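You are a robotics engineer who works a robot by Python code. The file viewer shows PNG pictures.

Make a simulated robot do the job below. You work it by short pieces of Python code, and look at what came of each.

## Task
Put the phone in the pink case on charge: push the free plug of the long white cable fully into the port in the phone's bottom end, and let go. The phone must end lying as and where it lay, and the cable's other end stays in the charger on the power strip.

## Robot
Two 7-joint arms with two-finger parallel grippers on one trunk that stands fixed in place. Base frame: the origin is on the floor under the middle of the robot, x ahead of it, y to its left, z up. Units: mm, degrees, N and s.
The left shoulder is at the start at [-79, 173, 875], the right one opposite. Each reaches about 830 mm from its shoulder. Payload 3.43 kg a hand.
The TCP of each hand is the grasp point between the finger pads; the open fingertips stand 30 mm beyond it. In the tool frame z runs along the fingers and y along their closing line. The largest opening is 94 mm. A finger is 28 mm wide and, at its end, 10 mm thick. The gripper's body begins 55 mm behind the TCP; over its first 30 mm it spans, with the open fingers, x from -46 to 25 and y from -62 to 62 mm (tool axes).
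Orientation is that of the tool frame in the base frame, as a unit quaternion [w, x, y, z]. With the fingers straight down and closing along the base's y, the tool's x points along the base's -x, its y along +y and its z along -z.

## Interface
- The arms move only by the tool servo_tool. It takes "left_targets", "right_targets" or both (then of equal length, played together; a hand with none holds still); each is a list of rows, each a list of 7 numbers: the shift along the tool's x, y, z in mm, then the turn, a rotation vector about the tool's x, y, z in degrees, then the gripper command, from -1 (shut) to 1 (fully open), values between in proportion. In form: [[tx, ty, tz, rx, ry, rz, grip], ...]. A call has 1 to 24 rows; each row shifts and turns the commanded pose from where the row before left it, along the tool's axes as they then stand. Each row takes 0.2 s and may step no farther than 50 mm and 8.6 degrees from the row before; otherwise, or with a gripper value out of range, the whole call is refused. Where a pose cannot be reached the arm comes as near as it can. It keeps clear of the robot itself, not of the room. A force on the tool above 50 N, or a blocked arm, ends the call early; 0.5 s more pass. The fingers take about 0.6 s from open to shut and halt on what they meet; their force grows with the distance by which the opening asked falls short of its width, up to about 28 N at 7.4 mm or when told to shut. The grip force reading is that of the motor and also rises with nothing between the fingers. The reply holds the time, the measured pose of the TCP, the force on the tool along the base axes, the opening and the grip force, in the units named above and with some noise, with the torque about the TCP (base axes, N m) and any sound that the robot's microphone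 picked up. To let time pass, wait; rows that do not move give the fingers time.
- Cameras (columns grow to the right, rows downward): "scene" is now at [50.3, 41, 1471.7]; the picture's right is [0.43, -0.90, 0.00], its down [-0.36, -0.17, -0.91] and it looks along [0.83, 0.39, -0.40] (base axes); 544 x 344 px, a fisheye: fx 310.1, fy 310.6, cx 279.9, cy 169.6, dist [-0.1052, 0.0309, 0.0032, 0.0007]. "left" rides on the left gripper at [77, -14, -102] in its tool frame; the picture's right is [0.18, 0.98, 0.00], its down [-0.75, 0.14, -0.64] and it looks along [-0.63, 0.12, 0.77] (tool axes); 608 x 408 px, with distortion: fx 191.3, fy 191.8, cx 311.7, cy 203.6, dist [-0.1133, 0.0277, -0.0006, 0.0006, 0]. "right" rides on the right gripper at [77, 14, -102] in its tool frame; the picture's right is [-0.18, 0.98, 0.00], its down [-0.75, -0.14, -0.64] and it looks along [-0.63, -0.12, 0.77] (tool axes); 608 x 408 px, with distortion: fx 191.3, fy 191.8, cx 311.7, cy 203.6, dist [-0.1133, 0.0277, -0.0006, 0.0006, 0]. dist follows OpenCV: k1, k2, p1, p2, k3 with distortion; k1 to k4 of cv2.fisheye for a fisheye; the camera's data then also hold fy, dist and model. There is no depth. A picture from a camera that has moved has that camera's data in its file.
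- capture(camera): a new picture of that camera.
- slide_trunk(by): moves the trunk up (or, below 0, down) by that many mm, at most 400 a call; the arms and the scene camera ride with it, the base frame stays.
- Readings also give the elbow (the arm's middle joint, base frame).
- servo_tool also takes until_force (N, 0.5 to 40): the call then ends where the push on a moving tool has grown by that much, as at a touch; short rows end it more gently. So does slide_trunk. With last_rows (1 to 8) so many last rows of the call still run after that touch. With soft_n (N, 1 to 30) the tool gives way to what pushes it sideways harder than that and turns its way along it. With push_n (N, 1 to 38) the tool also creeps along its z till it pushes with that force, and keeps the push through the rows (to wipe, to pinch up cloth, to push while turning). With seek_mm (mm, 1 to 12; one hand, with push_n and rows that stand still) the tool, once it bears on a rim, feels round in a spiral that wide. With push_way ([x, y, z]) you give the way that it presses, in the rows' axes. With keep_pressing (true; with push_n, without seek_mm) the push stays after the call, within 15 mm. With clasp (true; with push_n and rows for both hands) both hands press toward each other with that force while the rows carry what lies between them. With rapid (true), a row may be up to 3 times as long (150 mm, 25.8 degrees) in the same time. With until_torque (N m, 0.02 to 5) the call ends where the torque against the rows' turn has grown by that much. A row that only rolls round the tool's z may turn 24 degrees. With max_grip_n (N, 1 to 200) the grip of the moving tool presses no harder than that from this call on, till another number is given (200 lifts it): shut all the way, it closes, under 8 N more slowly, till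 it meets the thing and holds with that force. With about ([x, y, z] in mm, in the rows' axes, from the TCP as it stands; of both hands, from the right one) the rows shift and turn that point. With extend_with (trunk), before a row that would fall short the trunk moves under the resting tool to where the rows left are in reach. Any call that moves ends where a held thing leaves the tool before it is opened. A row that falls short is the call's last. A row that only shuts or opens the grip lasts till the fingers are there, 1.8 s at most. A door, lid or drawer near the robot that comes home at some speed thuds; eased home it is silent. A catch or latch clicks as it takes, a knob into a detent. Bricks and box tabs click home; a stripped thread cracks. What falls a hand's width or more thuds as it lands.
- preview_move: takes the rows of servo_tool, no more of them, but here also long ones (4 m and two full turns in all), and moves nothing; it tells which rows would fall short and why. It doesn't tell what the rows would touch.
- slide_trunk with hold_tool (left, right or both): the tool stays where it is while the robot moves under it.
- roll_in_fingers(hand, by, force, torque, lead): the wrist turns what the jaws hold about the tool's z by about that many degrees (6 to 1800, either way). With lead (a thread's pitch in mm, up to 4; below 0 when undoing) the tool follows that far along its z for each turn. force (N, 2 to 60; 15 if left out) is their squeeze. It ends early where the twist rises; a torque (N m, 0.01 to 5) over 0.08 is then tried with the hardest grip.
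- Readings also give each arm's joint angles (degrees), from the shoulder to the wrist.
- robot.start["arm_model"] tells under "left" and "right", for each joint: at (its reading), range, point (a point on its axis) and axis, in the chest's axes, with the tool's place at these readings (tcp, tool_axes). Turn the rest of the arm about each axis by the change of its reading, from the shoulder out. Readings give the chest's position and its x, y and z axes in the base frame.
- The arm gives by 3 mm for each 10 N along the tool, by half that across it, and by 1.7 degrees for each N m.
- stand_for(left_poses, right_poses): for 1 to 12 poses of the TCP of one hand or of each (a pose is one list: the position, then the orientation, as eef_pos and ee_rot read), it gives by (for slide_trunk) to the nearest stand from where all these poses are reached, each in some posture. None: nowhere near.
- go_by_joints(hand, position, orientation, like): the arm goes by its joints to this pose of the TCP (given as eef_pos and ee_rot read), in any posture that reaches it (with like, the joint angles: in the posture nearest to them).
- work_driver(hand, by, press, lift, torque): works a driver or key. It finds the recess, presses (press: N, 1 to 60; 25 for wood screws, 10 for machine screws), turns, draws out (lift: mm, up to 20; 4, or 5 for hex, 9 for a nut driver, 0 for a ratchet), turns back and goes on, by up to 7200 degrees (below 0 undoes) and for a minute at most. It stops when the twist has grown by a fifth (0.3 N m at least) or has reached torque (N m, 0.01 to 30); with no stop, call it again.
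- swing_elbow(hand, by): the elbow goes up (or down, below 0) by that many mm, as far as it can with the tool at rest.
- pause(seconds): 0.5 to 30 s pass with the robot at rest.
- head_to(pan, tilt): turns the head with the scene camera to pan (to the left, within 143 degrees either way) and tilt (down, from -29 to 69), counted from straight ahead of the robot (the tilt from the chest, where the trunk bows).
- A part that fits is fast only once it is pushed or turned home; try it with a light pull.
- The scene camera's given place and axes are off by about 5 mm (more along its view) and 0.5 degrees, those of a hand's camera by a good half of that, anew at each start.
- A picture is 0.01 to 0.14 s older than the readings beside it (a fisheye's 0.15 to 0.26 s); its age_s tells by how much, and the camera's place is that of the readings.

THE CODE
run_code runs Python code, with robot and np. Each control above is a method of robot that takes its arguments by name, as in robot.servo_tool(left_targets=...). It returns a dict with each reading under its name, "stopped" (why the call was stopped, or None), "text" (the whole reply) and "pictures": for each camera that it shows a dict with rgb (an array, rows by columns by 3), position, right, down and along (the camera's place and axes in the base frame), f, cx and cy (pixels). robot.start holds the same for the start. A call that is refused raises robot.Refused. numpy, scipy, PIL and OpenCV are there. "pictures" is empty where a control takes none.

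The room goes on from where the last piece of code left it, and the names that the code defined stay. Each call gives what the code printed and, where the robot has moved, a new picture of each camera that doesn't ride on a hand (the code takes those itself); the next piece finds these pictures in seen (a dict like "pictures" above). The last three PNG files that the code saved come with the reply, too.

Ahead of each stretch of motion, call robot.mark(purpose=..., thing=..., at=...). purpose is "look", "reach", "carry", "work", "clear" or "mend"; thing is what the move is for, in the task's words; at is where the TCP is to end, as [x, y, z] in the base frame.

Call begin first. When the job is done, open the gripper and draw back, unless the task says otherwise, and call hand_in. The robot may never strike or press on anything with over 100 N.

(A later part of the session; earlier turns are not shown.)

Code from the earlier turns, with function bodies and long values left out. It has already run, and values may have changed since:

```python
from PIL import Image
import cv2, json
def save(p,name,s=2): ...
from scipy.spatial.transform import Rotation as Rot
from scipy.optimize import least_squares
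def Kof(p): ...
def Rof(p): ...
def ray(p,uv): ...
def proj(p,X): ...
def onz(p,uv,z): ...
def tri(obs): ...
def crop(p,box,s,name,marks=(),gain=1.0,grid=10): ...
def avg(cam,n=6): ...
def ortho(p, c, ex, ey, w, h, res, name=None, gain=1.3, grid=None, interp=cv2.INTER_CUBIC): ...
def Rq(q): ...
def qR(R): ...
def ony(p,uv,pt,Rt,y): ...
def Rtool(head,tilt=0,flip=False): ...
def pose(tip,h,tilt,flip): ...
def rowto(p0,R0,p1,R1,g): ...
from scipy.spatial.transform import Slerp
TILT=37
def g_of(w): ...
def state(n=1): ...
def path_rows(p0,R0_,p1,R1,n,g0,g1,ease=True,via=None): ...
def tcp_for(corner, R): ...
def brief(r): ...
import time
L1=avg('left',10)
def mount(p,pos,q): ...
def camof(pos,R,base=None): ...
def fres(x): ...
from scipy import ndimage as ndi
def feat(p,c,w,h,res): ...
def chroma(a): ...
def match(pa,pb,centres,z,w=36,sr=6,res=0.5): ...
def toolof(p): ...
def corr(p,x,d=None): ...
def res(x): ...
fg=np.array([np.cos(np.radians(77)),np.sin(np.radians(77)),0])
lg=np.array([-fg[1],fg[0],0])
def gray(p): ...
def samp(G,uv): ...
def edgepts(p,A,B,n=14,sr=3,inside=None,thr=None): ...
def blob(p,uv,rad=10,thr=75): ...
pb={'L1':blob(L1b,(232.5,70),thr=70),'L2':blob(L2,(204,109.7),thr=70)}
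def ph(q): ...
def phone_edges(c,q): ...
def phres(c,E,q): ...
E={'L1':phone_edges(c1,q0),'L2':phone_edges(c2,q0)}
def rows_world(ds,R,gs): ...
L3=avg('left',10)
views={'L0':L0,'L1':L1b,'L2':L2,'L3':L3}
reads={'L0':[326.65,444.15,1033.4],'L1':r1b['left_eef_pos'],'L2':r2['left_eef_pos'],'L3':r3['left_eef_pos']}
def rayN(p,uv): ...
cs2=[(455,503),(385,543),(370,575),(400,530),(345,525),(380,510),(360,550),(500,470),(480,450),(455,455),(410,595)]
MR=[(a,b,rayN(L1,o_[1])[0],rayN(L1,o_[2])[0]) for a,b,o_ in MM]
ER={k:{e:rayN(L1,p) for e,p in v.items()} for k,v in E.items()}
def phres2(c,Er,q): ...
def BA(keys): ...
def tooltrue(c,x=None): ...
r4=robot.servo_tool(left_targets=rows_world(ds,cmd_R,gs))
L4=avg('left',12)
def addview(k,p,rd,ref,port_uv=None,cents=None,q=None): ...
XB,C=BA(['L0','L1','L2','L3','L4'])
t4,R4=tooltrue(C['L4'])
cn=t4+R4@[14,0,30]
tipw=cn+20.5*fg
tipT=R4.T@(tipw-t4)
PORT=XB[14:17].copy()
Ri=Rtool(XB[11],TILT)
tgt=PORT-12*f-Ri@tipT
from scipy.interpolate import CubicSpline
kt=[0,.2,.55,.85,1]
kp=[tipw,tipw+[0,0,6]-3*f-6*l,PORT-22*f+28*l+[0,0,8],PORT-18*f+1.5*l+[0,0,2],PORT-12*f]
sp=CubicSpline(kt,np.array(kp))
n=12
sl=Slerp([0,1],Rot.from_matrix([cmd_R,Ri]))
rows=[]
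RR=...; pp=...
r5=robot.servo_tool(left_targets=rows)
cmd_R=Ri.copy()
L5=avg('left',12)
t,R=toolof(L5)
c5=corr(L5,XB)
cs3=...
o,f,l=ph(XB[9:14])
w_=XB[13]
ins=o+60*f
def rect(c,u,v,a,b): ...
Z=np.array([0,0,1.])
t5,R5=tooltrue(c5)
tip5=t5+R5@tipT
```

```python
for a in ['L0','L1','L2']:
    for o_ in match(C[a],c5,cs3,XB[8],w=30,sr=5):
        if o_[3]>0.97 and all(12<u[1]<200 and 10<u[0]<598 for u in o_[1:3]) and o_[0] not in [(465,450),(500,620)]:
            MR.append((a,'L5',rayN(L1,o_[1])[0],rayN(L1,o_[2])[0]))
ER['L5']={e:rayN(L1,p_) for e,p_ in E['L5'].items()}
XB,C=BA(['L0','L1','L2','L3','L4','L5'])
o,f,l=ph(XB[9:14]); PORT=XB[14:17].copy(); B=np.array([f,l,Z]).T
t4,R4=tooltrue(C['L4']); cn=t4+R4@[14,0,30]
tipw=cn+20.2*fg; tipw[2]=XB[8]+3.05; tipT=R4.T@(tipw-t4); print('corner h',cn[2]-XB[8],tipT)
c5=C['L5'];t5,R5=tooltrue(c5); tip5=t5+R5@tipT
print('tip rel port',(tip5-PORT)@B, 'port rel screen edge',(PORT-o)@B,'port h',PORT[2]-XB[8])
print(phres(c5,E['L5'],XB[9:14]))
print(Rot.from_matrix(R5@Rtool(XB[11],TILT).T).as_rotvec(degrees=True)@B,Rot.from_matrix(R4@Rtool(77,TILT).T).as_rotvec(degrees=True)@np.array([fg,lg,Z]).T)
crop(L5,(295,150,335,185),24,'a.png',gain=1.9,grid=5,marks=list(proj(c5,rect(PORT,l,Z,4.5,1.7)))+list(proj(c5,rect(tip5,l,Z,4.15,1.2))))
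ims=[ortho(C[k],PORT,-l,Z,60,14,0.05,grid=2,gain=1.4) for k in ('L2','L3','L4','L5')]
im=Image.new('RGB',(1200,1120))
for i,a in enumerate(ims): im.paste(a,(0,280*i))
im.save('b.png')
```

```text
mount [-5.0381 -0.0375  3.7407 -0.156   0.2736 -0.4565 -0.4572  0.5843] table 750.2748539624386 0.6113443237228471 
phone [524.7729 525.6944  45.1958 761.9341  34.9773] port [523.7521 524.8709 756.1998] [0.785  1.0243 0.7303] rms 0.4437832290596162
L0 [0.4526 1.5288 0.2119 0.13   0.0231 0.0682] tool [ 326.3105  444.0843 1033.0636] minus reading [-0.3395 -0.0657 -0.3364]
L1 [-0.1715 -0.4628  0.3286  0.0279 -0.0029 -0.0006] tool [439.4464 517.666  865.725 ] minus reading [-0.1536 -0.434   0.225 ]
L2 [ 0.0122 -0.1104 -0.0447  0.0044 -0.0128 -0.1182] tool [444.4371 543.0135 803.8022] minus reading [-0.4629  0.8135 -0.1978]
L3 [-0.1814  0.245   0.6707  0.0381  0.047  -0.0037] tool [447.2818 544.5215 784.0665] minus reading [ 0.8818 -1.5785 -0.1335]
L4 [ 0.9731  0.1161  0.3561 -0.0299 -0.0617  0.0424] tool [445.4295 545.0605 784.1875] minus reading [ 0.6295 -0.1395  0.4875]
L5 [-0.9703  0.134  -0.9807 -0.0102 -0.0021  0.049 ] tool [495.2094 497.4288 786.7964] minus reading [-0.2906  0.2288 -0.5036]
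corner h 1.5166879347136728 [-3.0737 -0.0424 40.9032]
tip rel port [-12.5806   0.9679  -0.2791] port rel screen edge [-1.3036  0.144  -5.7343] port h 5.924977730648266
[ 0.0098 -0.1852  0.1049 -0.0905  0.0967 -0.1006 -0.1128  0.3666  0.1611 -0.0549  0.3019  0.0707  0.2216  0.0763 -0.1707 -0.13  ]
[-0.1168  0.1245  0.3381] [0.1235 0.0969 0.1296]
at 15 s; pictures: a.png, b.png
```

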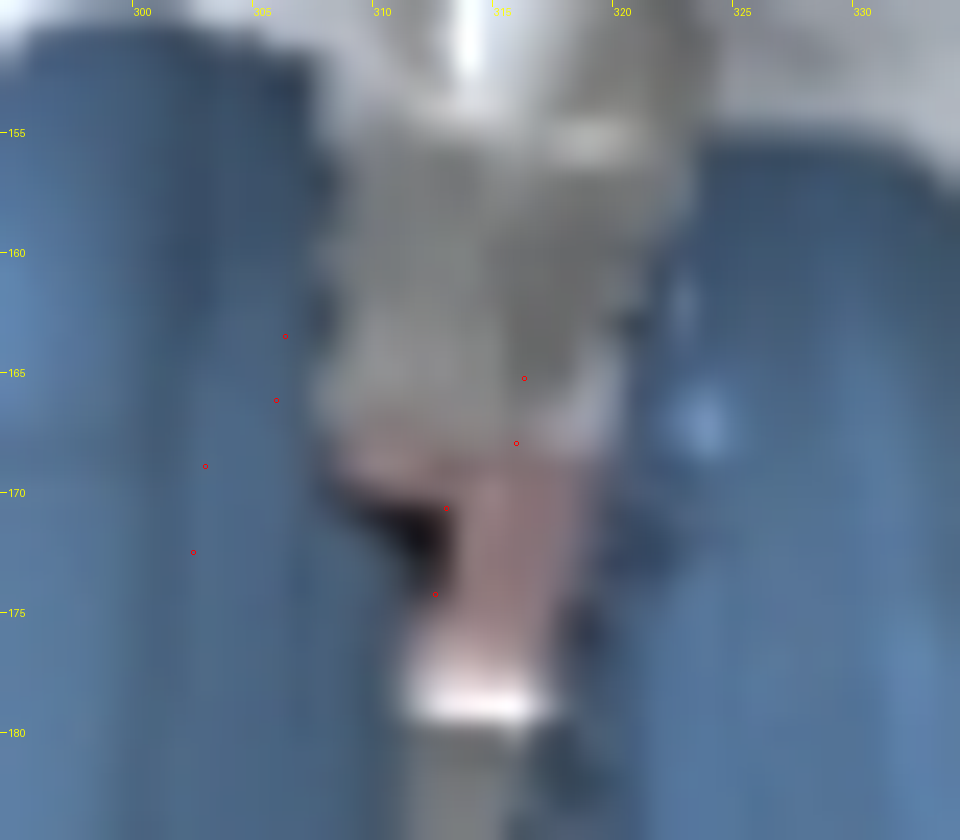

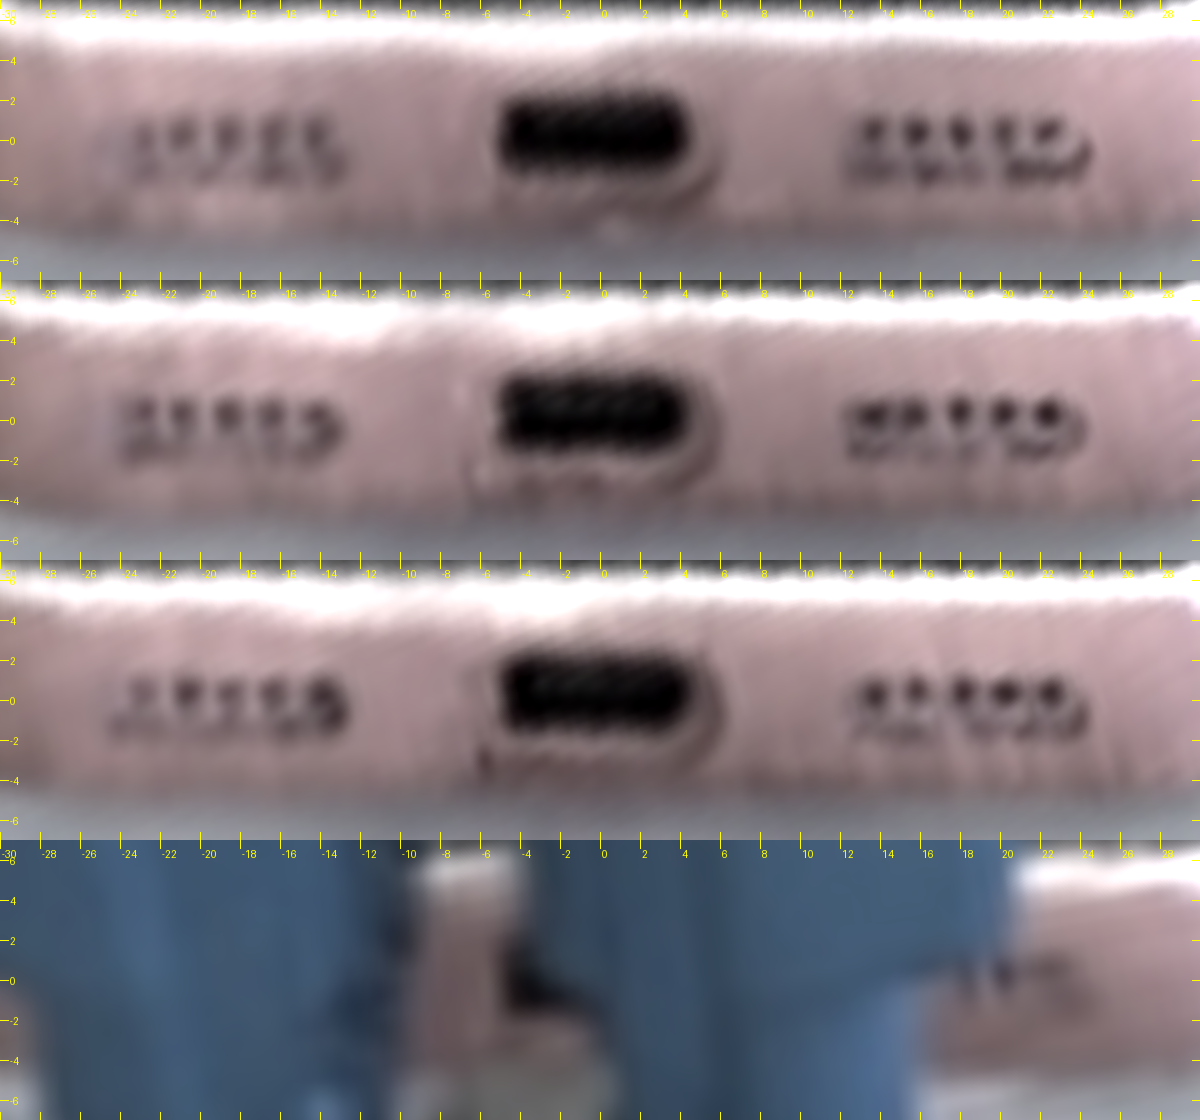

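```python
for k in pb: print(k,pb[k],proj(C[k],PORT)[0])
print(gray(L3)[126:141,187:209].astype(int))
def port_rect(k,P):
    a=np.array(ortho(C[k],P,-l,Z,16,8,0.05,gain=1.0)).astype(float).mean(2)
    u=(np.arange(320)+.5)*.05-8; v=4-(np.arange(160)+.5)*.05
    pu=a[np.abs(v-0.3)<0.8].mean(0); pv=a[:,np.abs(u)<3].mean(1)
    gu=np.gradient(ndi.gaussian_filter1d(pu,4)); gv=np.gradient(ndi.gaussian_filter1d(pv,4))
    mv=np.abs(v)<3
    return u[gu.argmin()],u[gu.argmax()],v[mv][gv[mv].argmin()],v[mv][gv[mv].argmax()]
for k in ['L1','L2','L3','L4']: print(k,np.round(port_rect(k,PORT),2))
```

```text
L1 [232.9827  70.0332] [232.9961  69.9875]
L2 [203.6028 109.1481] [203.62   109.3129]
L3 [197.5645 132.9445] [197.5972 132.7574]
L4 [194.6748 132.0284] [194.6138 132.0752]
[[ 93  87  73  62  58  55  57  61  66  67  68  72  75  76  79  83  85  87  89  92  96 100]
 [ 94  82  65  62  64  67  69  68  71  73  71  72  70  70  75  78  80  80  83  85  90  94]
 [ 92  75  67  69  68  65  71  79  84  85  79  73  64  64  70  72  74  74  75  79  83  86]
 [ 91  73  68  64  45  33  34  41  55  76  89  89  69  60  65  70  70  65  65  72  75  79]
 [ 97  78  68  53  24   7   5  10  21  35  56  80  84  77  72  69  68  61  61  66  67  72]
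 [107  84  69  46  16   1   1   1   3   7  24  38  52  67  76  80  80  68  63  71  72  70]
 [110  95  79  55  24   5  10   9   5   4   5   6  15  27  33  50  75  77  79  85  84  85]
 [116 114  98  78  54  25  15  12  16  16   6   4   2   3   4  19  33  47  68  85  93  99]
 [122 119 115 103  93  65  41  26  23  16  17  20  13   7   4   2   4  14  36  69  91  92]
 [130 124 121 118 115 105  89  75  63  41  26  16  12  22  19   8   1   4  24  63  93  94]
 [152 137 129 125 122 125 124 113 101  85  67  43  28  26  22  18   9  18  44  90 100  98]
 [181 164 156 151 140 139 141 133 121 116 109  91  80  68  46  27  15  22  47  93 101 103]
 [152 172 187 184 167 165 163 155 145 149 146 124 116 109  94  75  49  46  73  98 104 112]
 [ 69 103 145 155 165 182 184 182 177 177 172 158 156 147 129 120 105  98 100 102 109 119]
 [ 43  44  56  68 102 145 174 196 197 193 190 187 185 176 164 153 132 122 118 115 114 114]]
L1 [-4.78  4.58  1.72 -0.98]
L2 [-5.03  4.33  2.28 -1.48]
L3 [-4.97  4.28  2.22 -1.58]
L4 [-4.88  4.38  2.33 -1.53]
at 15 s; pictures: none, as the robot has not moved
```

```python
for k in ['L1','L2','L3','L4']:
    a=port_rect(k,PORT); pb[k]=proj(C[k],PORT-l*(a[0]+a[1])/2+Z*(a[2]+a[3])/2)[0]
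XB,C=BA(['L0','L1','L2','L3','L4','L5'])
o,f,l=ph(XB[9:14]); PORT=XB[14:17].copy(); B=np.array([f,l,Z]).T
t4,R4=tooltrue(C['L4']); cn=t4+R4@[14,0,30]
import matplotlib; matplotlib.use('Agg'); import matplotlib.pyplot as plt
fig,ax=plt.subplots(2,1,figsize=(11,10))
z0=XB[8]+6.1; base=np.r_[cn[:2],z0]
ss=np.arange(-20,28,0.05)
for k in ['L1','L2','L3','L4']:
    G=gray(views[k]); 
    prof=np.mean([samp(G,proj(C[k],base+ss[:,None]*fg+lg*(u-(0 if k=='L4' else 0.6)))) for u in np.arange(-1.5,2.6,0.5)],0)
    rel=(C[k]['position']-base)@np.array([fg,lg,Z]).T
    ax[0].plot(ss,prof,label=k); g=np.gradient(prof); ax[1].plot(ss,g)
    m=(ss>9)&(ss<22); print(k,'cam',rel,'down edge',ss[m][g[m].argmin()],'up edge',ss[m][g[m].argmax()],'cot',(18-rel[0])/rel[2])
ax[0].legend();ax[0].grid();ax[1].grid();plt.savefig('a.png');plt.close()
```

```text
mount [-5.0454 -0.0513  3.7437 -0.1549  0.2787 -0.4532 -0.4574  0.5838] table 750.2649314515547 0.6092418450048317 
phone [524.7936 525.7127  45.1988 761.9124  34.9789] port [523.6358 525.158  756.4936] [0.8053 1.0405 0.7328] rms 0.4399631472191054
L0 [0.4521 1.5255 0.2157 0.127  0.022  0.0689] tool [ 326.3101  444.0811 1033.0674] minus reading [-0.3399 -0.0689 -0.3326]
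L1 [-0.2093 -0.4234  0.3222  0.025  -0.0207 -0.0001] tool [439.4086 517.7053 865.7186] minus reading [-0.1914 -0.3947  0.2186]
L2 [ 0.0474 -0.1518 -0.0398  0.009   0.0059 -0.1222] tool [444.4723 542.972  803.8072] minus reading [-0.4277  0.772  -0.1928]
L3 [-0.1677  0.2233  0.6896  0.0347  0.0433 -0.0016] tool [447.2954 544.4998 784.0855] minus reading [ 0.8954 -1.6002 -0.1145]
L4 [ 0.971   0.1258  0.3367 -0.0288 -0.0559  0.0417] tool [445.4274 545.0702 784.1681] minus reading [ 0.6274 -0.1298  0.4681]
L5 [-0.9685  0.132  -0.9878 -0.0096 -0.0018  0.0493] tool [495.2112 497.4267 786.7893] minus reading [-0.2888  0.2267 -0.5107]
Traceback (most recent call last):
  File "code28", line 7, in <module>
    import matplotlib; matplotlib.use('Agg'); import matplotlib.pyplot as plt
    ^^^^^^^^^^^^^^^^^
ModuleNotFoundError: No module named 'matplotlib'
at 15 s; pictures: none, as the robot has not moved
```

```python
z0=XB[8]+6.1; base=np.r_[cn[:2],z0]
ss=np.arange(-20,28,0.05)
for k in ['L1','L2','L3','L4']:
    G=gray(views[k]); 
    prof=np.mean([samp(G,proj(C[k],base+ss[:,None]*fg+lg*(u-(0 if k=='L4' else 0.6)))) for u in np.arange(-1.5,2.6,0.5)],0)
    rel=(C[k]['position']-base)@np.array([fg,lg,Z]).T
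    g=np.gradient(prof)
    m=(ss>9)&(ss<22); print(k,'cam',rel,'down edge %.2f up edge %.2f cot %.3f'%(ss[m][g[m].argmin()],ss[m][g[m].argmax()],(18-rel[0])/rel[2]))
    print(prof[::20].round().astype(int))
ims=[ortho(C[k],base,-lg,fg,22,50,0.07,grid=2,gain=1.7) for k in ('L1','L2','L3','L4')]
im=Image.new('RGB',(1260,714))
for i,a in enumerate(ims): im.paste(a,(315*i,0))
im.save('a.png')
```

```text
L1 cam [-150.6426  -18.8118  144.2404] down edge 13.75 up edge 18.85 cot 1.169
[124 122 122 120 119 124 130 135 133 132 134 135 137 138 137 144 158 153 145 145 147 147 147 148 148 147 146 146 145 145 146 148 152 139 101  72  64
  64  75  99 121 130 133 134 135 137 139 141]
L2 cam [-125.4512  -13.8535   82.4123] down edge 13.75 up edge 18.00 cot 1.741
[118 117 116 114 116 127 136 127 120 119 117 116 117 119 132 149 150 137 132 134 136 138 139 140 140 139 138 139 140 140 141 143 139 123  97  76  72
  84 106 127 136 136 134 134 135 135 134 135]
L3 cam [-123.27    -16.4835   62.7905] down edge 13.20 up edge 17.05 cot 2.250
[101  98  97  97  97 100 111 115 109 104 104 104 104 106 113 117 113 104  96  95  96  98  99  99  98  96  95  94  93  94  95  95  92  86  79  76  79
  88  98 103 103 102 102 103 103 103 103 102]
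L4 cam [-123.1641  -14.5805   62.756 ] down edge 12.95 up edge 17.15 cot 2.249
[102 102 102 103 106 120 129 107  89  88  88  87  86  92 106 108  97  85  79  79  79  78  76  73  69  66  63  62  64  67  70  73  73  71  70  71  76
  84  93  99 100 101 102 103 101  96  89  82]
at 15 s; pictures: a.png
```

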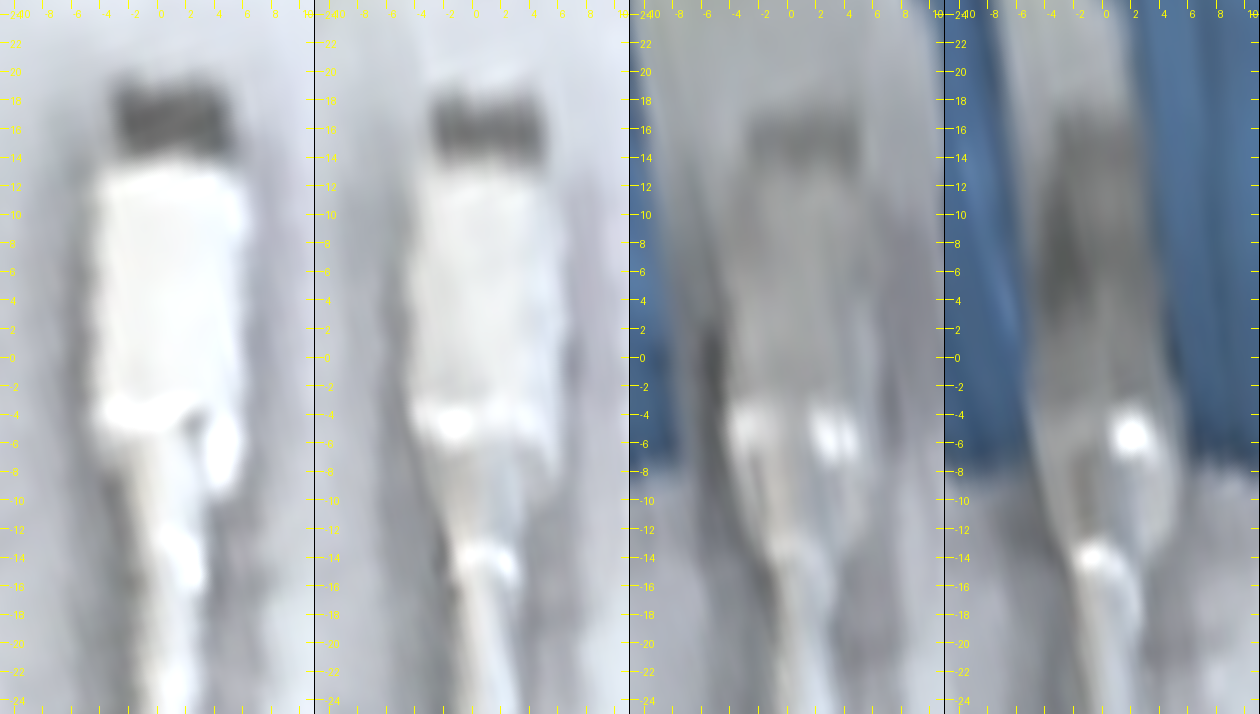

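```python
tipw=cn+20.8*fg; tipw[2]=XB[8]+3.2; tipT=R4.T@(tipw-t4)
t5,R5=tooltrue(C['L5']); e=(t5+R5@tipT-PORT)@B; print(e)
cor=-e[1]*l-e[2]*Z
ds=[2.5*f+0.5*cor,3*f+0.5*cor,2.5*f,1.2*f]
robot.mark(purpose='work',thing='push the plug into the port of the phone',at=[float(v) for v in PORT+6.8*f-Ri@tipT])
r6=robot.servo_tool(left_targets=rows_world(ds,cmd_R,-1)); brief(r6)
time.sleep(0.5)
L6=avg('left',12)
# quick pose of a new view against the fixed model
def locate(k,p,rd,refs=('L1','L2','L5'),phone=True,cents=cs3,show=True):
    views[k]=p;reads[k]=rd;c=corr(p,XB);obs=[]
    for a in refs:
        cents_=cents if a!='L5' else [(455,503),(452,455),(505,462),(510,440),(420,590),(490,470),(400,530),(440,610),(520,420),(540,440),(400,560),(475,455)]
        for o_ in match(C[a],c,cents_,XB[8],w=30,sr=5):
            if o_[3]>0.975 and all(12<u[1]<200 and 10<u[0]<598 for u in o_[1:3]) and o_[0] not in [(465,450),(500,620)]:
                obs.append((onz(C[a],o_[1],XB[8]),o_[2]))
    Pw=np.array([a for a,b in obs]);uv=np.array([b for a,b in obs])
    def res(d):
        cc_=corr(p,XB,d); return np.r_[((proj(cc_,Pw)-uv)/0.3).ravel(),d[:3]/1.0,d[3:]/0.12]
    s=least_squares(res,np.zeros(6),loss='soft_l1'); C[k]=corr(p,XB,s.x)
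    t,R=tooltrue(C[k]); e=(t+R@tipT-PORT)@B
    if show: print(k,'n',len(obs),'rms px',0.3*np.std(s.fun[:-6]),'d',s.x,'\n tool',t,'minus reading',t-rd,'\n tip rel port',e,'rot',Rot.from_matrix(R@Rtool(XB[11],TILT).T).as_rotvec(degrees=True)@B)
    return e
e=locate('L6',L6,r6['left_eef_pos'])
c=C['L6'];t,R=tooltrue(c);tip=t+R@tipT
crop(L6,(295,150,335,185),24,'a.png',gain=1.9,grid=5,marks=list(proj(c,rect(PORT,l,Z,4.6,1.8)))+list(proj(c,rect(tip,l,Z,4.15,1.2))))
crop(L6,(250,130,380,220),8,'c.png',gain=1.4)
```

```text
[-12.1023   0.6846  -0.4207]
stopped None
time_s 16.0
left_eef_pos [501.7, 503.2, 786.9]
left_ee_rot [0.291, -0.368, 0.875, 0.122]
left_contact_force [0.6, 0.5, -0.6]
left_moment [0.02, -0.02, 0.02]
left_width 9.6
left_grip_force 26.6
left_joint angles [14.7, 31.8, -8.5, 67.1, -39.2, 32.7, 45.5]
left_elbow [155.8, 315.1, 1050.8]
chest position [-107.4, -0.2, 881.0]
>> left joints allow a turn about the tool's z of: [230.0, -180.0]
L6 n 16 rms px 0.17324067289770853 d [-1.0593 -0.5435  0.1661 -0.0118 -0.0782 -0.0272] 
 tool [501.303  503.8789 787.5272] minus reading [-0.397   0.6789  0.6272] 
 tip rel port [-3.2379  0.9291  0.3116] rot [-0.0911  0.136   0.35  ]
at 16 s; pictures: scene, a.png, c.png
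```

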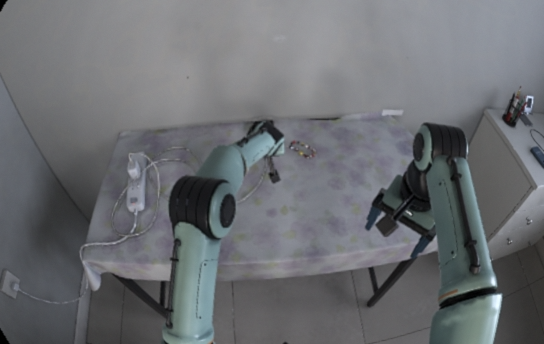

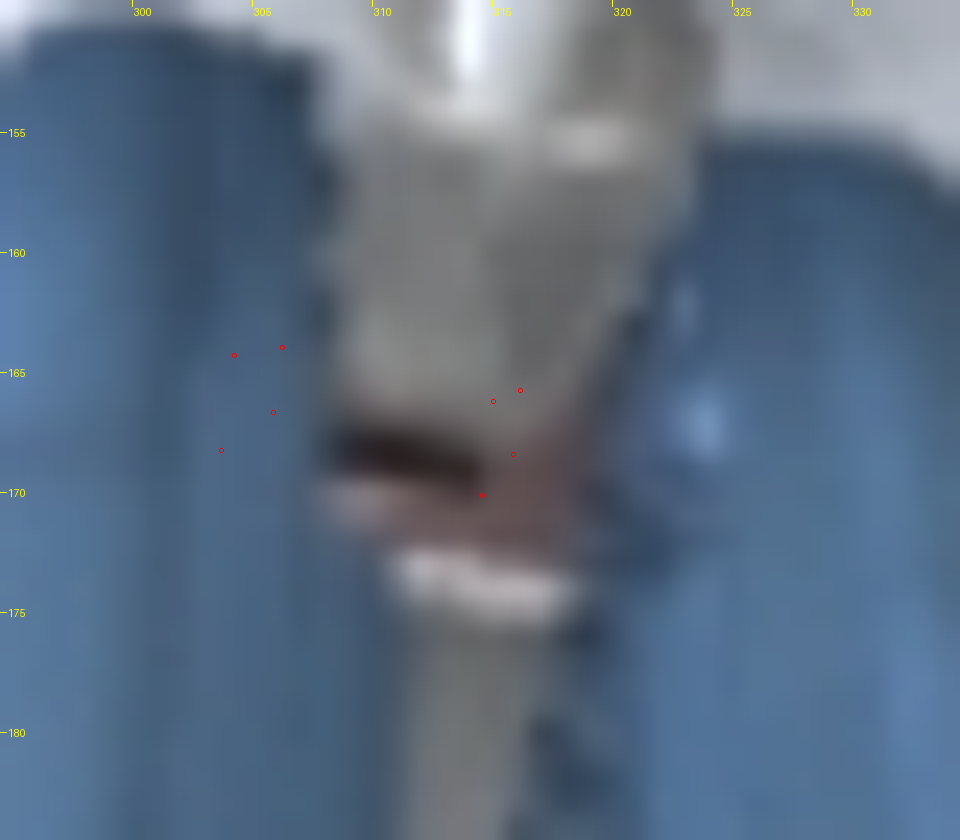

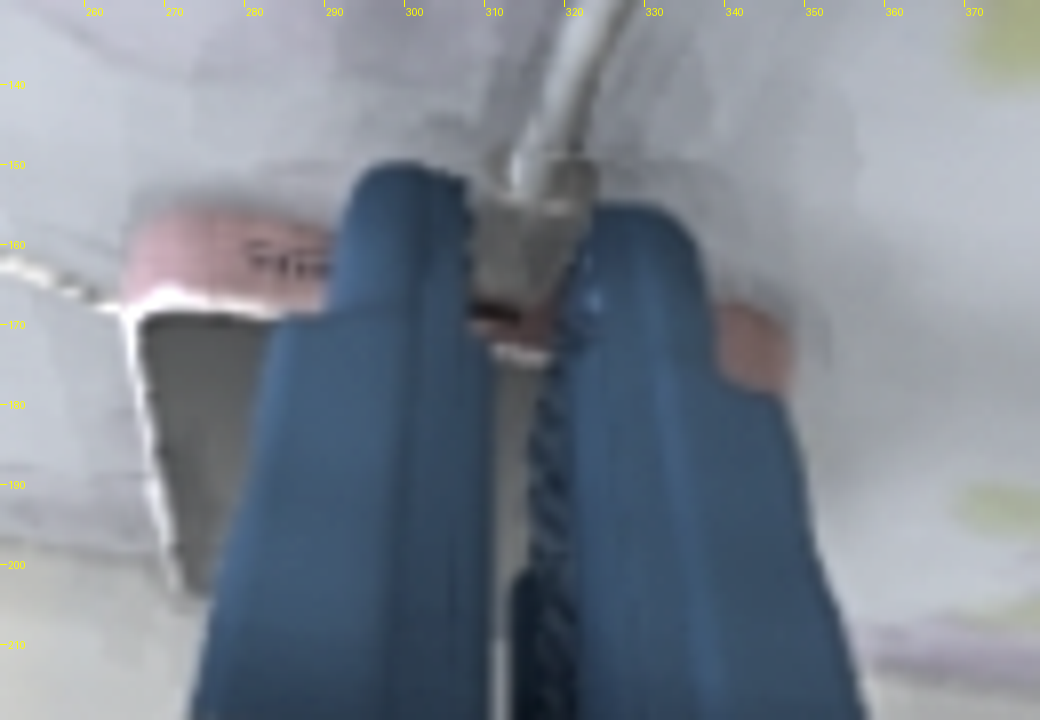

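```python
cor=-e[1]*l-0.25*Z
ds=[0.6*f+0.6*cor,0.6*f+0.4*cor]
r7=robot.servo_tool(left_targets=rows_world(ds,cmd_R,-1)); brief(r7)
time.sleep(0.5)
def look(k,r):
    p=avg('left',12); e=locate(k,p,np.array(r['left_eef_pos']))
    c=C[k];t,R=tooltrue(c);tip=t+R@tipT
    crop(p,(295,150,335,185),24,'a.png',gain=1.9,grid=5,marks=list(proj(c,rect(PORT,l,Z,4.6,1.8)))+list(proj(c,rect(tip,l,Z,4.15,1.2))))
    crop(p,(250,130,380,220),8,'c.png',gain=1.4)
    return e
e=look('L7',r7)
```

```text
stopped None
time_s 16.6
left_eef_pos [504.0, 502.6, 785.9]
left_ee_rot [0.291, -0.368, 0.875, 0.122]
left_contact_force [-0.6, -0.2, 0.0]
left_moment [0.02, 0.06, 0.02]
left_width 9.6
left_grip_force 26.5
left_joint angles [14.7, 32.3, -8.4, 66.5, -39.1, 32.9, 45.4]
left_elbow [153.6, 315.1, 1051.7]
chest position [-107.5, -0.2, 881.0]
>> left joints allow a turn about the tool's z of: [230.0, -180.0]
L7 n 15 rms px 0.2675666943216683 d [-0.7747  0.9863  1.013   0.0253 -0.0334 -0.0177] 
 tool [503.5113 503.4471 786.2549] minus reading [-0.4887  0.8471  0.3549] 
 tip rel port [-2.0193 -0.9293 -0.9887] rot [-0.0563  0.1941  0.3381]
at 17 s; pictures: scene, a.png, c.png
```

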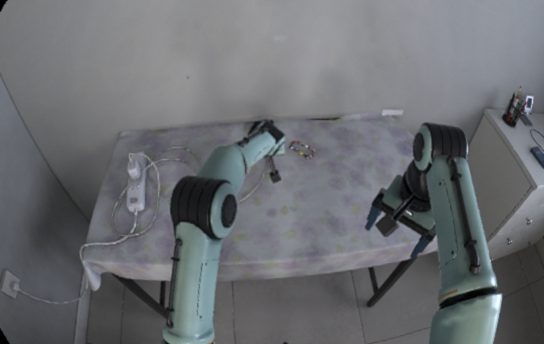

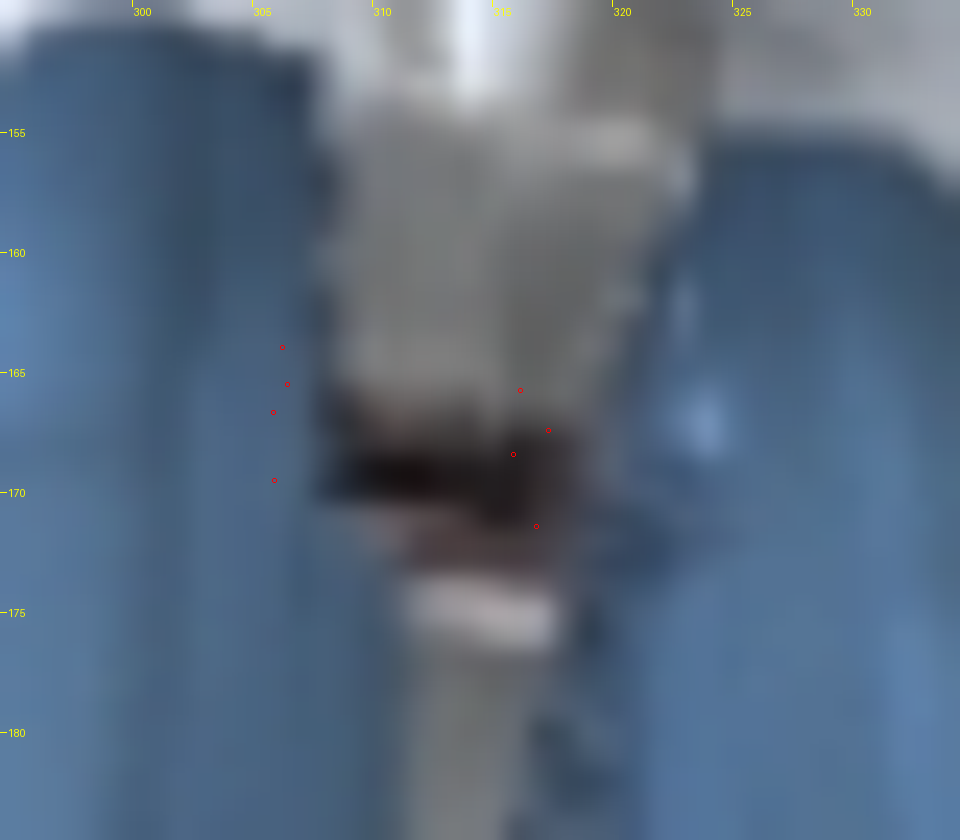

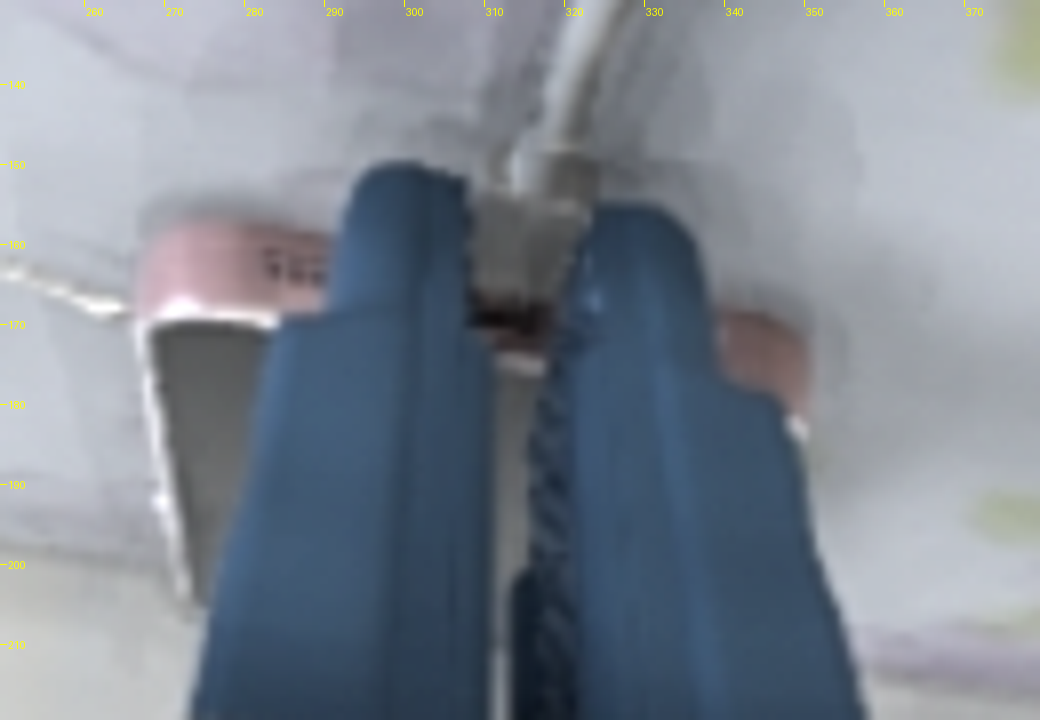

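```python
ds=[0.7*f+0.2*l+0.2*Z,0.7*f]
r8=robot.servo_tool(left_targets=rows_world(ds,cmd_R,-1)); brief(r8)
time.sleep(0.5)
e=look('L8',r8)
```

```text
stopped None
time_s 17.7
left_eef_pos [504.7, 504.8, 786.6]
left_ee_rot [0.29, -0.368, 0.875, 0.122]
left_contact_force [-0.1, -0.5, -0.9]
left_moment [-0.05, 0.0, 0.0]
left_width 9.6
left_grip_force 26.5
left_joint angles [15.0, 32.6, -8.1, 65.8, -38.7, 33.2, 44.9]
left_elbow [156.6, 314.1, 1049.2]
chest position [-107.5, -0.2, 881.0]
>> left joints allow a turn about the tool's z of: [230.0, -180.0]
L8 n 15 rms px 0.36914284119336943 d [-0.1841  0.5127  1.2425  0.0383 -0.0159 -0.0154] 
 tool [504.4742 504.0712 786.558 ] minus reading [-0.2258 -0.7288 -0.042 ] 
 tip rel port [-0.9295 -1.1992 -0.7139] rot [-0.0632  0.2529  0.2911]
at 18 s; pictures: scene, a.png, c.png
```

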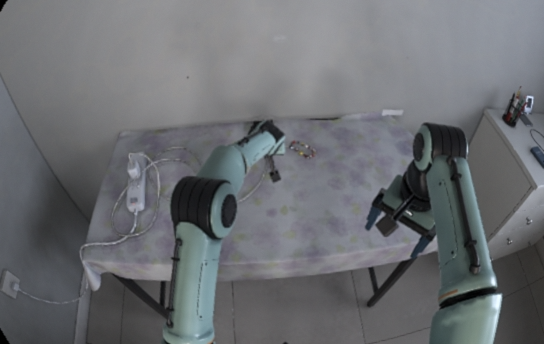

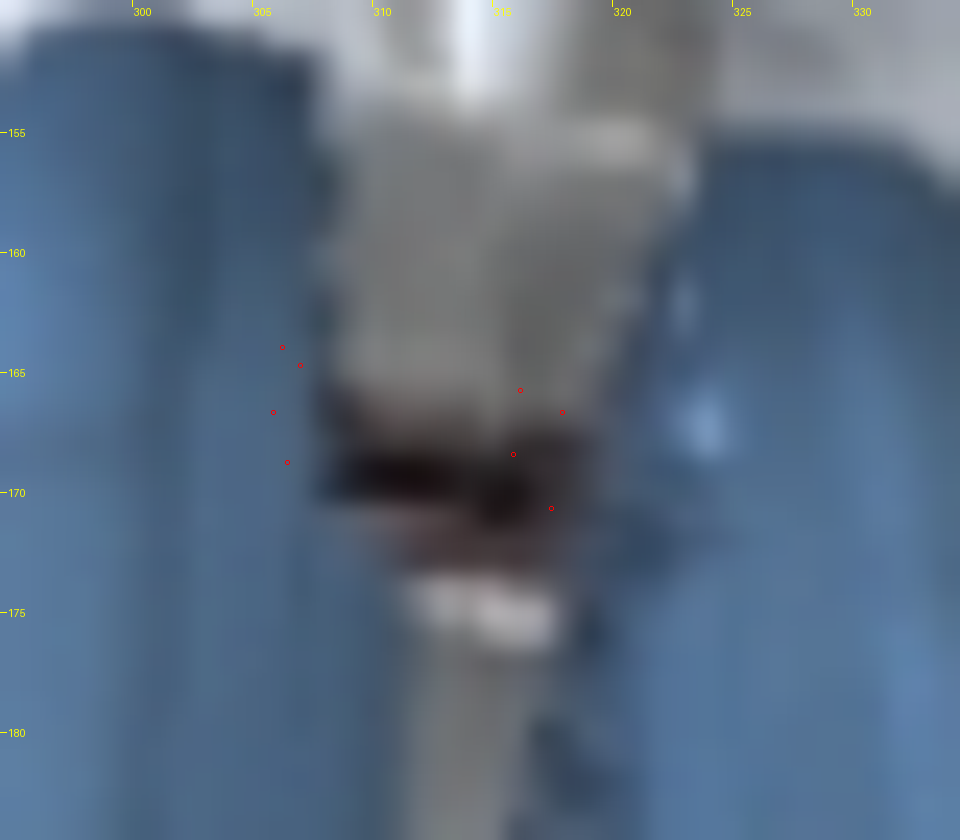

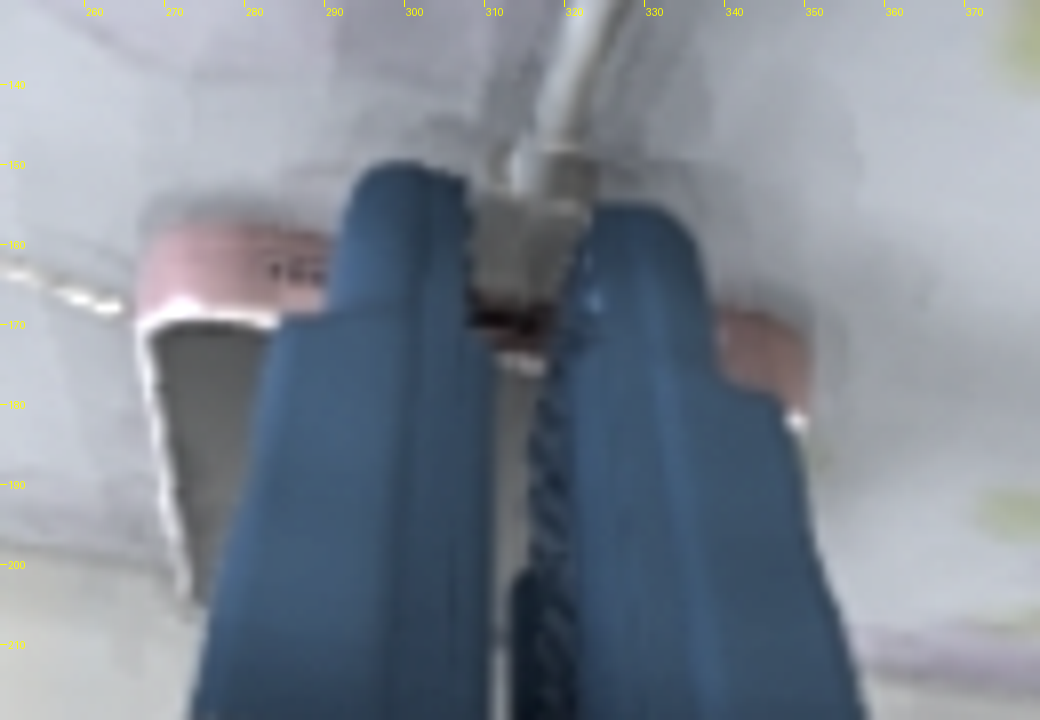

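```python
def shift(pa,pb_,box,mask=None):
    x0,y0,x1,y1=box
    A=ndi.gaussian_filter(np.log(gray(pa)+10),0.8);Bq=ndi.gaussian_filter(np.log(gray(pb_)+10),0.8)
    yy,xx=np.mgrid[y0:y1,x0:x1];a=A[y0:y1,x0:x1].ravel()
    sub=ndi.spline_filter(Bq)
    def res(d): return ndi.map_coordinates(sub,[yy.ravel()+d[1],xx.ravel()+d[0]],prefilter=False)*d[2]+d[3]-a
    s=least_squares(res,[0,0,1,0],diff_step=None); return s.x[:2].round(2)
boxes={'phoneR':(262,156,280,182),'phonefar':(264,185,273,203),'beads':(100,105,225,175),'leaf':(300,20,360,90),'leaf2':(360,105,420,150),'cableL':(480,190,560,230),'body':(230,235,280,260)}
for a,b in [('L5','L6'),('L6','L7'),('L7','L8')]:
    print(a,b,{k:shift(views[a],views[b],bx) for k,bx in boxes.items()})
    print('  model phoneR',(proj(C[b],o-32*l)-proj(C[a],o-32*l)).round(2),'beads',(proj(C[b],[585,440,756])-proj(C[a],[585,440,756])).round(2))
for k in ['L5','L6','L7','L8']:
    c=C[k]; w_=XB[13];ins=o+60*f
    Ek={'near':edgepts(c,o-29*l,o-23*l,n=4,inside=ins),'right':edgepts(c,o-w_*l+12*f,o-w_*l+125*f,n=10,inside=ins)}
    print(k,phres(c,Ek,XB[9:14]).round(2))
```

```text
L5 L6 {'phoneR': array([-0.79, -5.03]), 'phonefar': array([-0.9 , -3.91]), 'beads': array([-7.47, -7.61]), 'leaf': array([ 17.06, -20.  ]), 'leaf2': array([ 6.35, -8.8 ]), 'cableL': array([ 6.56, -1.77]), 'body': array([-0., -0.])}
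  model phoneR [[-0.68 -4.9 ]] beads [[-5.92 -7.16]]
L6 L7 {'phoneR': array([1.56, 1.18]), 'phonefar': array([1.3, 0.7]), 'beads': array([0.68, 1.05]), 'leaf': array([ 2.47, -1.97]), 'leaf2': array([3.73, 1.25]), 'cableL': array([3.12, 1.01]), 'body': array([-0.02,  0.01])}
  model phoneR [[1.93 1.28]] beads [[1.07 1.1 ]]
L7 L8 {'phoneR': array([0.15, 0.04]), 'phonefar': array([-0.06, -0.07]), 'beads': array([-0.5 , -1.11]), 'leaf': array([ 1.32, -2.28]), 'leaf2': array([ 1.11, -1.33]), 'cableL': array([ 0.88, -0.29]), 'body': array([ 0.03, -0.01])}
  model phoneR [[ 0.34 -0.78]] beads [[-0.23 -1.08]]
L5 [ 0.1  -0.1   0.    0.   -0.    0.29  0.1  -0.    0.29  0.1   0.19 -0.   -0.19 -0.1 ]
L6 [ 0.58  0.29  0.   -0.1   0.1   0.1   0.19  0.39  0.19  0.29 -0.    0.29  0.39 -0.1 ]
L7 [ 0.39  0.1  -0.1   0.1   0.38  0.48  0.19  0.29  0.1   0.19 -0.1  -0.   -0.1  -0.19]
L8 [ 1.16  0.87  0.77  0.97  0.77  0.87  0.48  0.48  0.39  0.68  0.19  0.19 -0.1  -0.  ]
at 18 s; pictures: none, as the robot has not moved
```

```python
def featimg(p):
    a=np.log(ndi.gaussian_filter(p['rgb'].astype(float),(1.2,1.2,0))+5)
    F=np.stack([a[...,1]-a[...,2],a[...,0]-a[...,1],0.3*a.mean(2)],-1)
    F[...,:2]-=ndi.gaussian_filter(F[...,:2],(14,14,0)); F[...,2]-=ndi.gaussian_filter(F[...,2],4)
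    return F
yy,xx=np.mgrid[0:408,0:608]
mask=np.zeros((408,608),np.uint8)
cv2.fillPoly(mask,[np.array([(10,10),(415,10),(300,110),(290,135),(255,140),(235,135),(110,95),(90,130),(10,150)])],1)
cv2.fillPoly(mask,[np.array([(520,10),(598,10),(598,150),(470,185),(460,205),(375,195),(362,150),(385,115)])],1)
mask&=((xx%2==0)&(yy%2==0)).astype(np.uint8)
UVm=np.c_[xx[mask>0],yy[mask>0]].astype(float)
def dense(k,ref='L5',rot=0.06):
    p=views[k];Fa=featimg(views[ref]);Fb=featimg(p);ca=C[ref]
    d=rayN(L1,UVm)@Rof(ca).T; P=ca['position']+d*((XB[8]-ca['position'][2])/d[:,2])[:,None]
    uv0=proj(corr(p,XB),P); ui=np.clip(uv0.round().astype(int),0,[607,407]); big=cv2.dilate(mask,np.ones((2,2),np.uint8))
    ok=big[ui[:,1],ui[:,0]]>0
    a=Fa[UVm[ok,1].astype(int),UVm[ok,0].astype(int)];P=P[ok]
    Fs=[ndi.spline_filter(Fb[...,i]) for i in range(3)]
    def res(x):
        uv=proj(corr(p,XB,x),P); b=np.stack([ndi.map_coordinates(F_,[uv[:,1],uv[:,0]],prefilter=False) for F_ in Fs],-1)
        e_=((b-a)/0.004).ravel(); e_=np.sign(e_)*np.sqrt(np.log1p(e_**2))
        return np.r_[e_*0.25,x[:3]/1.0,x[3:]/rot]
    s=least_squares(res,np.zeros(6),x_scale=[1,1,1,.1,.1,.1],diff_step=None); 
    C[k]=corr(p,XB,s.x); t,R=tooltrue(C[k]); e=(t+R@tipT-PORT)@B
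    print(k,'n',ok.sum(),'d',s.x.round(2),'sd',np.sqrt(np.diag(np.linalg.inv(s.jac.T@s.jac)))[:3].round(2),'tip rel first port',e.round(2))
    return e
def phonemove(k,guess=(0,0,0)):
    c=C[k]
    def qq(m):
        q=XB[9:14].copy(); P=PORT+m[0]*f+m[1]*l; Rz=Rot.from_euler('z',m[2],degrees=True).as_matrix()
        q[:2]=(P+Rz@(o-PORT))[:2]; q[2]+=m[2]; return q
    m=np.array(guess,float)
    for it in range(2):
        o2,f2,l2=ph(qq(m));w_=XB[13];ins=o2+60*f2
        Ek={'near':edgepts(c,o2-29*l2,o2-23*l2,n=6,inside=ins),'right':edgepts(c,o2-w_*l2+10*f2,o2-w_*l2+125*f2,n=20,inside=ins)}
        m=least_squares(lambda m:np.r_[phres(c,Ek,qq(m))/0.15,m[2]/3],m).x
    return m
for k in ['L5','L6','L7','L8']:
    if k!='L5': dense(k)
    print('   phone',phonemove(k).round(2))
```

```text
phone [-0.01 -0.2   0.11]
L6 n 10927 d [-1.02 -0.55  0.16  0.   -0.08 -0.  ] sd [0.05 0.05 0.04] tip rel first port [-3.21  0.91  0.31]
   phone [ 0.46 -0.24  0.  ]
L7 n 11482 d [-0.74  0.99  0.99  0.04 -0.05 -0.  ] sd [0.04 0.05 0.04] tip rel first port [-1.98 -0.94 -1.  ]
   phone [ 0.18 -0.52  0.31]
L8 n 11008 d [-0.23  0.58  1.21  0.03 -0.04  0.01] sd [0.05 0.05 0.04] tip rel first port [-0.91 -1.12 -0.75]
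   phone [ 1.93 -0.78  0.36]
at 18 s; pictures: none, as the robot has not moved
```

```python
ds=[-0.2*f+0.45*l+0.45*Z,0.35*l+0.35*Z]
r9=robot.servo_tool(left_targets=rows_world(ds,cmd_R,-1)); brief(r9)
time.sleep(0.5)
def look(k,r,guess=(0,0,0)):
    p=avg('left',12); views[k]=p; reads[k]=np.array(r['left_eef_pos']); e=dense(k); m=phonemove(k,guess)
    print('phone moved',m.round(2),'tip rel port now',(e-[m[0],m[1],0]).round(2))
    c=C[k];t,R=tooltrue(c);tip=t+R@tipT
    crop(p,(295,150,335,185),24,'a.png',gain=1.9,grid=5,marks=list(proj(c,rect(PORT+m[0]*f+m[1]*l,l,Z,4.6,1.8)))+list(proj(c,rect(tip,l,Z,4.15,1.2))))
    crop(p,(250,130,380,220),8,'c.png',gain=1.4)
    return e,m
e,m=look('L9',r9,(1.9,-.7,.3))
```

```text
stopped None
time_s 18.4
left_eef_pos [504.9, 504.6, 787.3]
left_ee_rot [0.29, -0.368, 0.875, 0.122]
left_contact_force [0.3, -1.1, -1.5]
left_moment [-0.04, 0.0, 0.02]
left_width 9.6
left_grip_force 26.0
left_joint angles [15.0, 32.3, -8.1, 66.0, -38.7, 33.2, 44.8]
left_elbow [155.6, 313.4, 1050.2]
chest position [-107.5, -0.2, 881.0]
>> left joints allow a turn about the tool's z of: [230.0, -180.0]
L9 n 10526 d [-0.16  0.14  1.4   0.06  0.01 -0.07] sd [0.05 0.05 0.04] tip rel first port [-0.68 -0.08  0.18]
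phone moved [ 4.27 -0.05  0.12] tip rel port now [-4.95 -0.03  0.18]
at 19 s; pictures: scene, a.png, c.png
```

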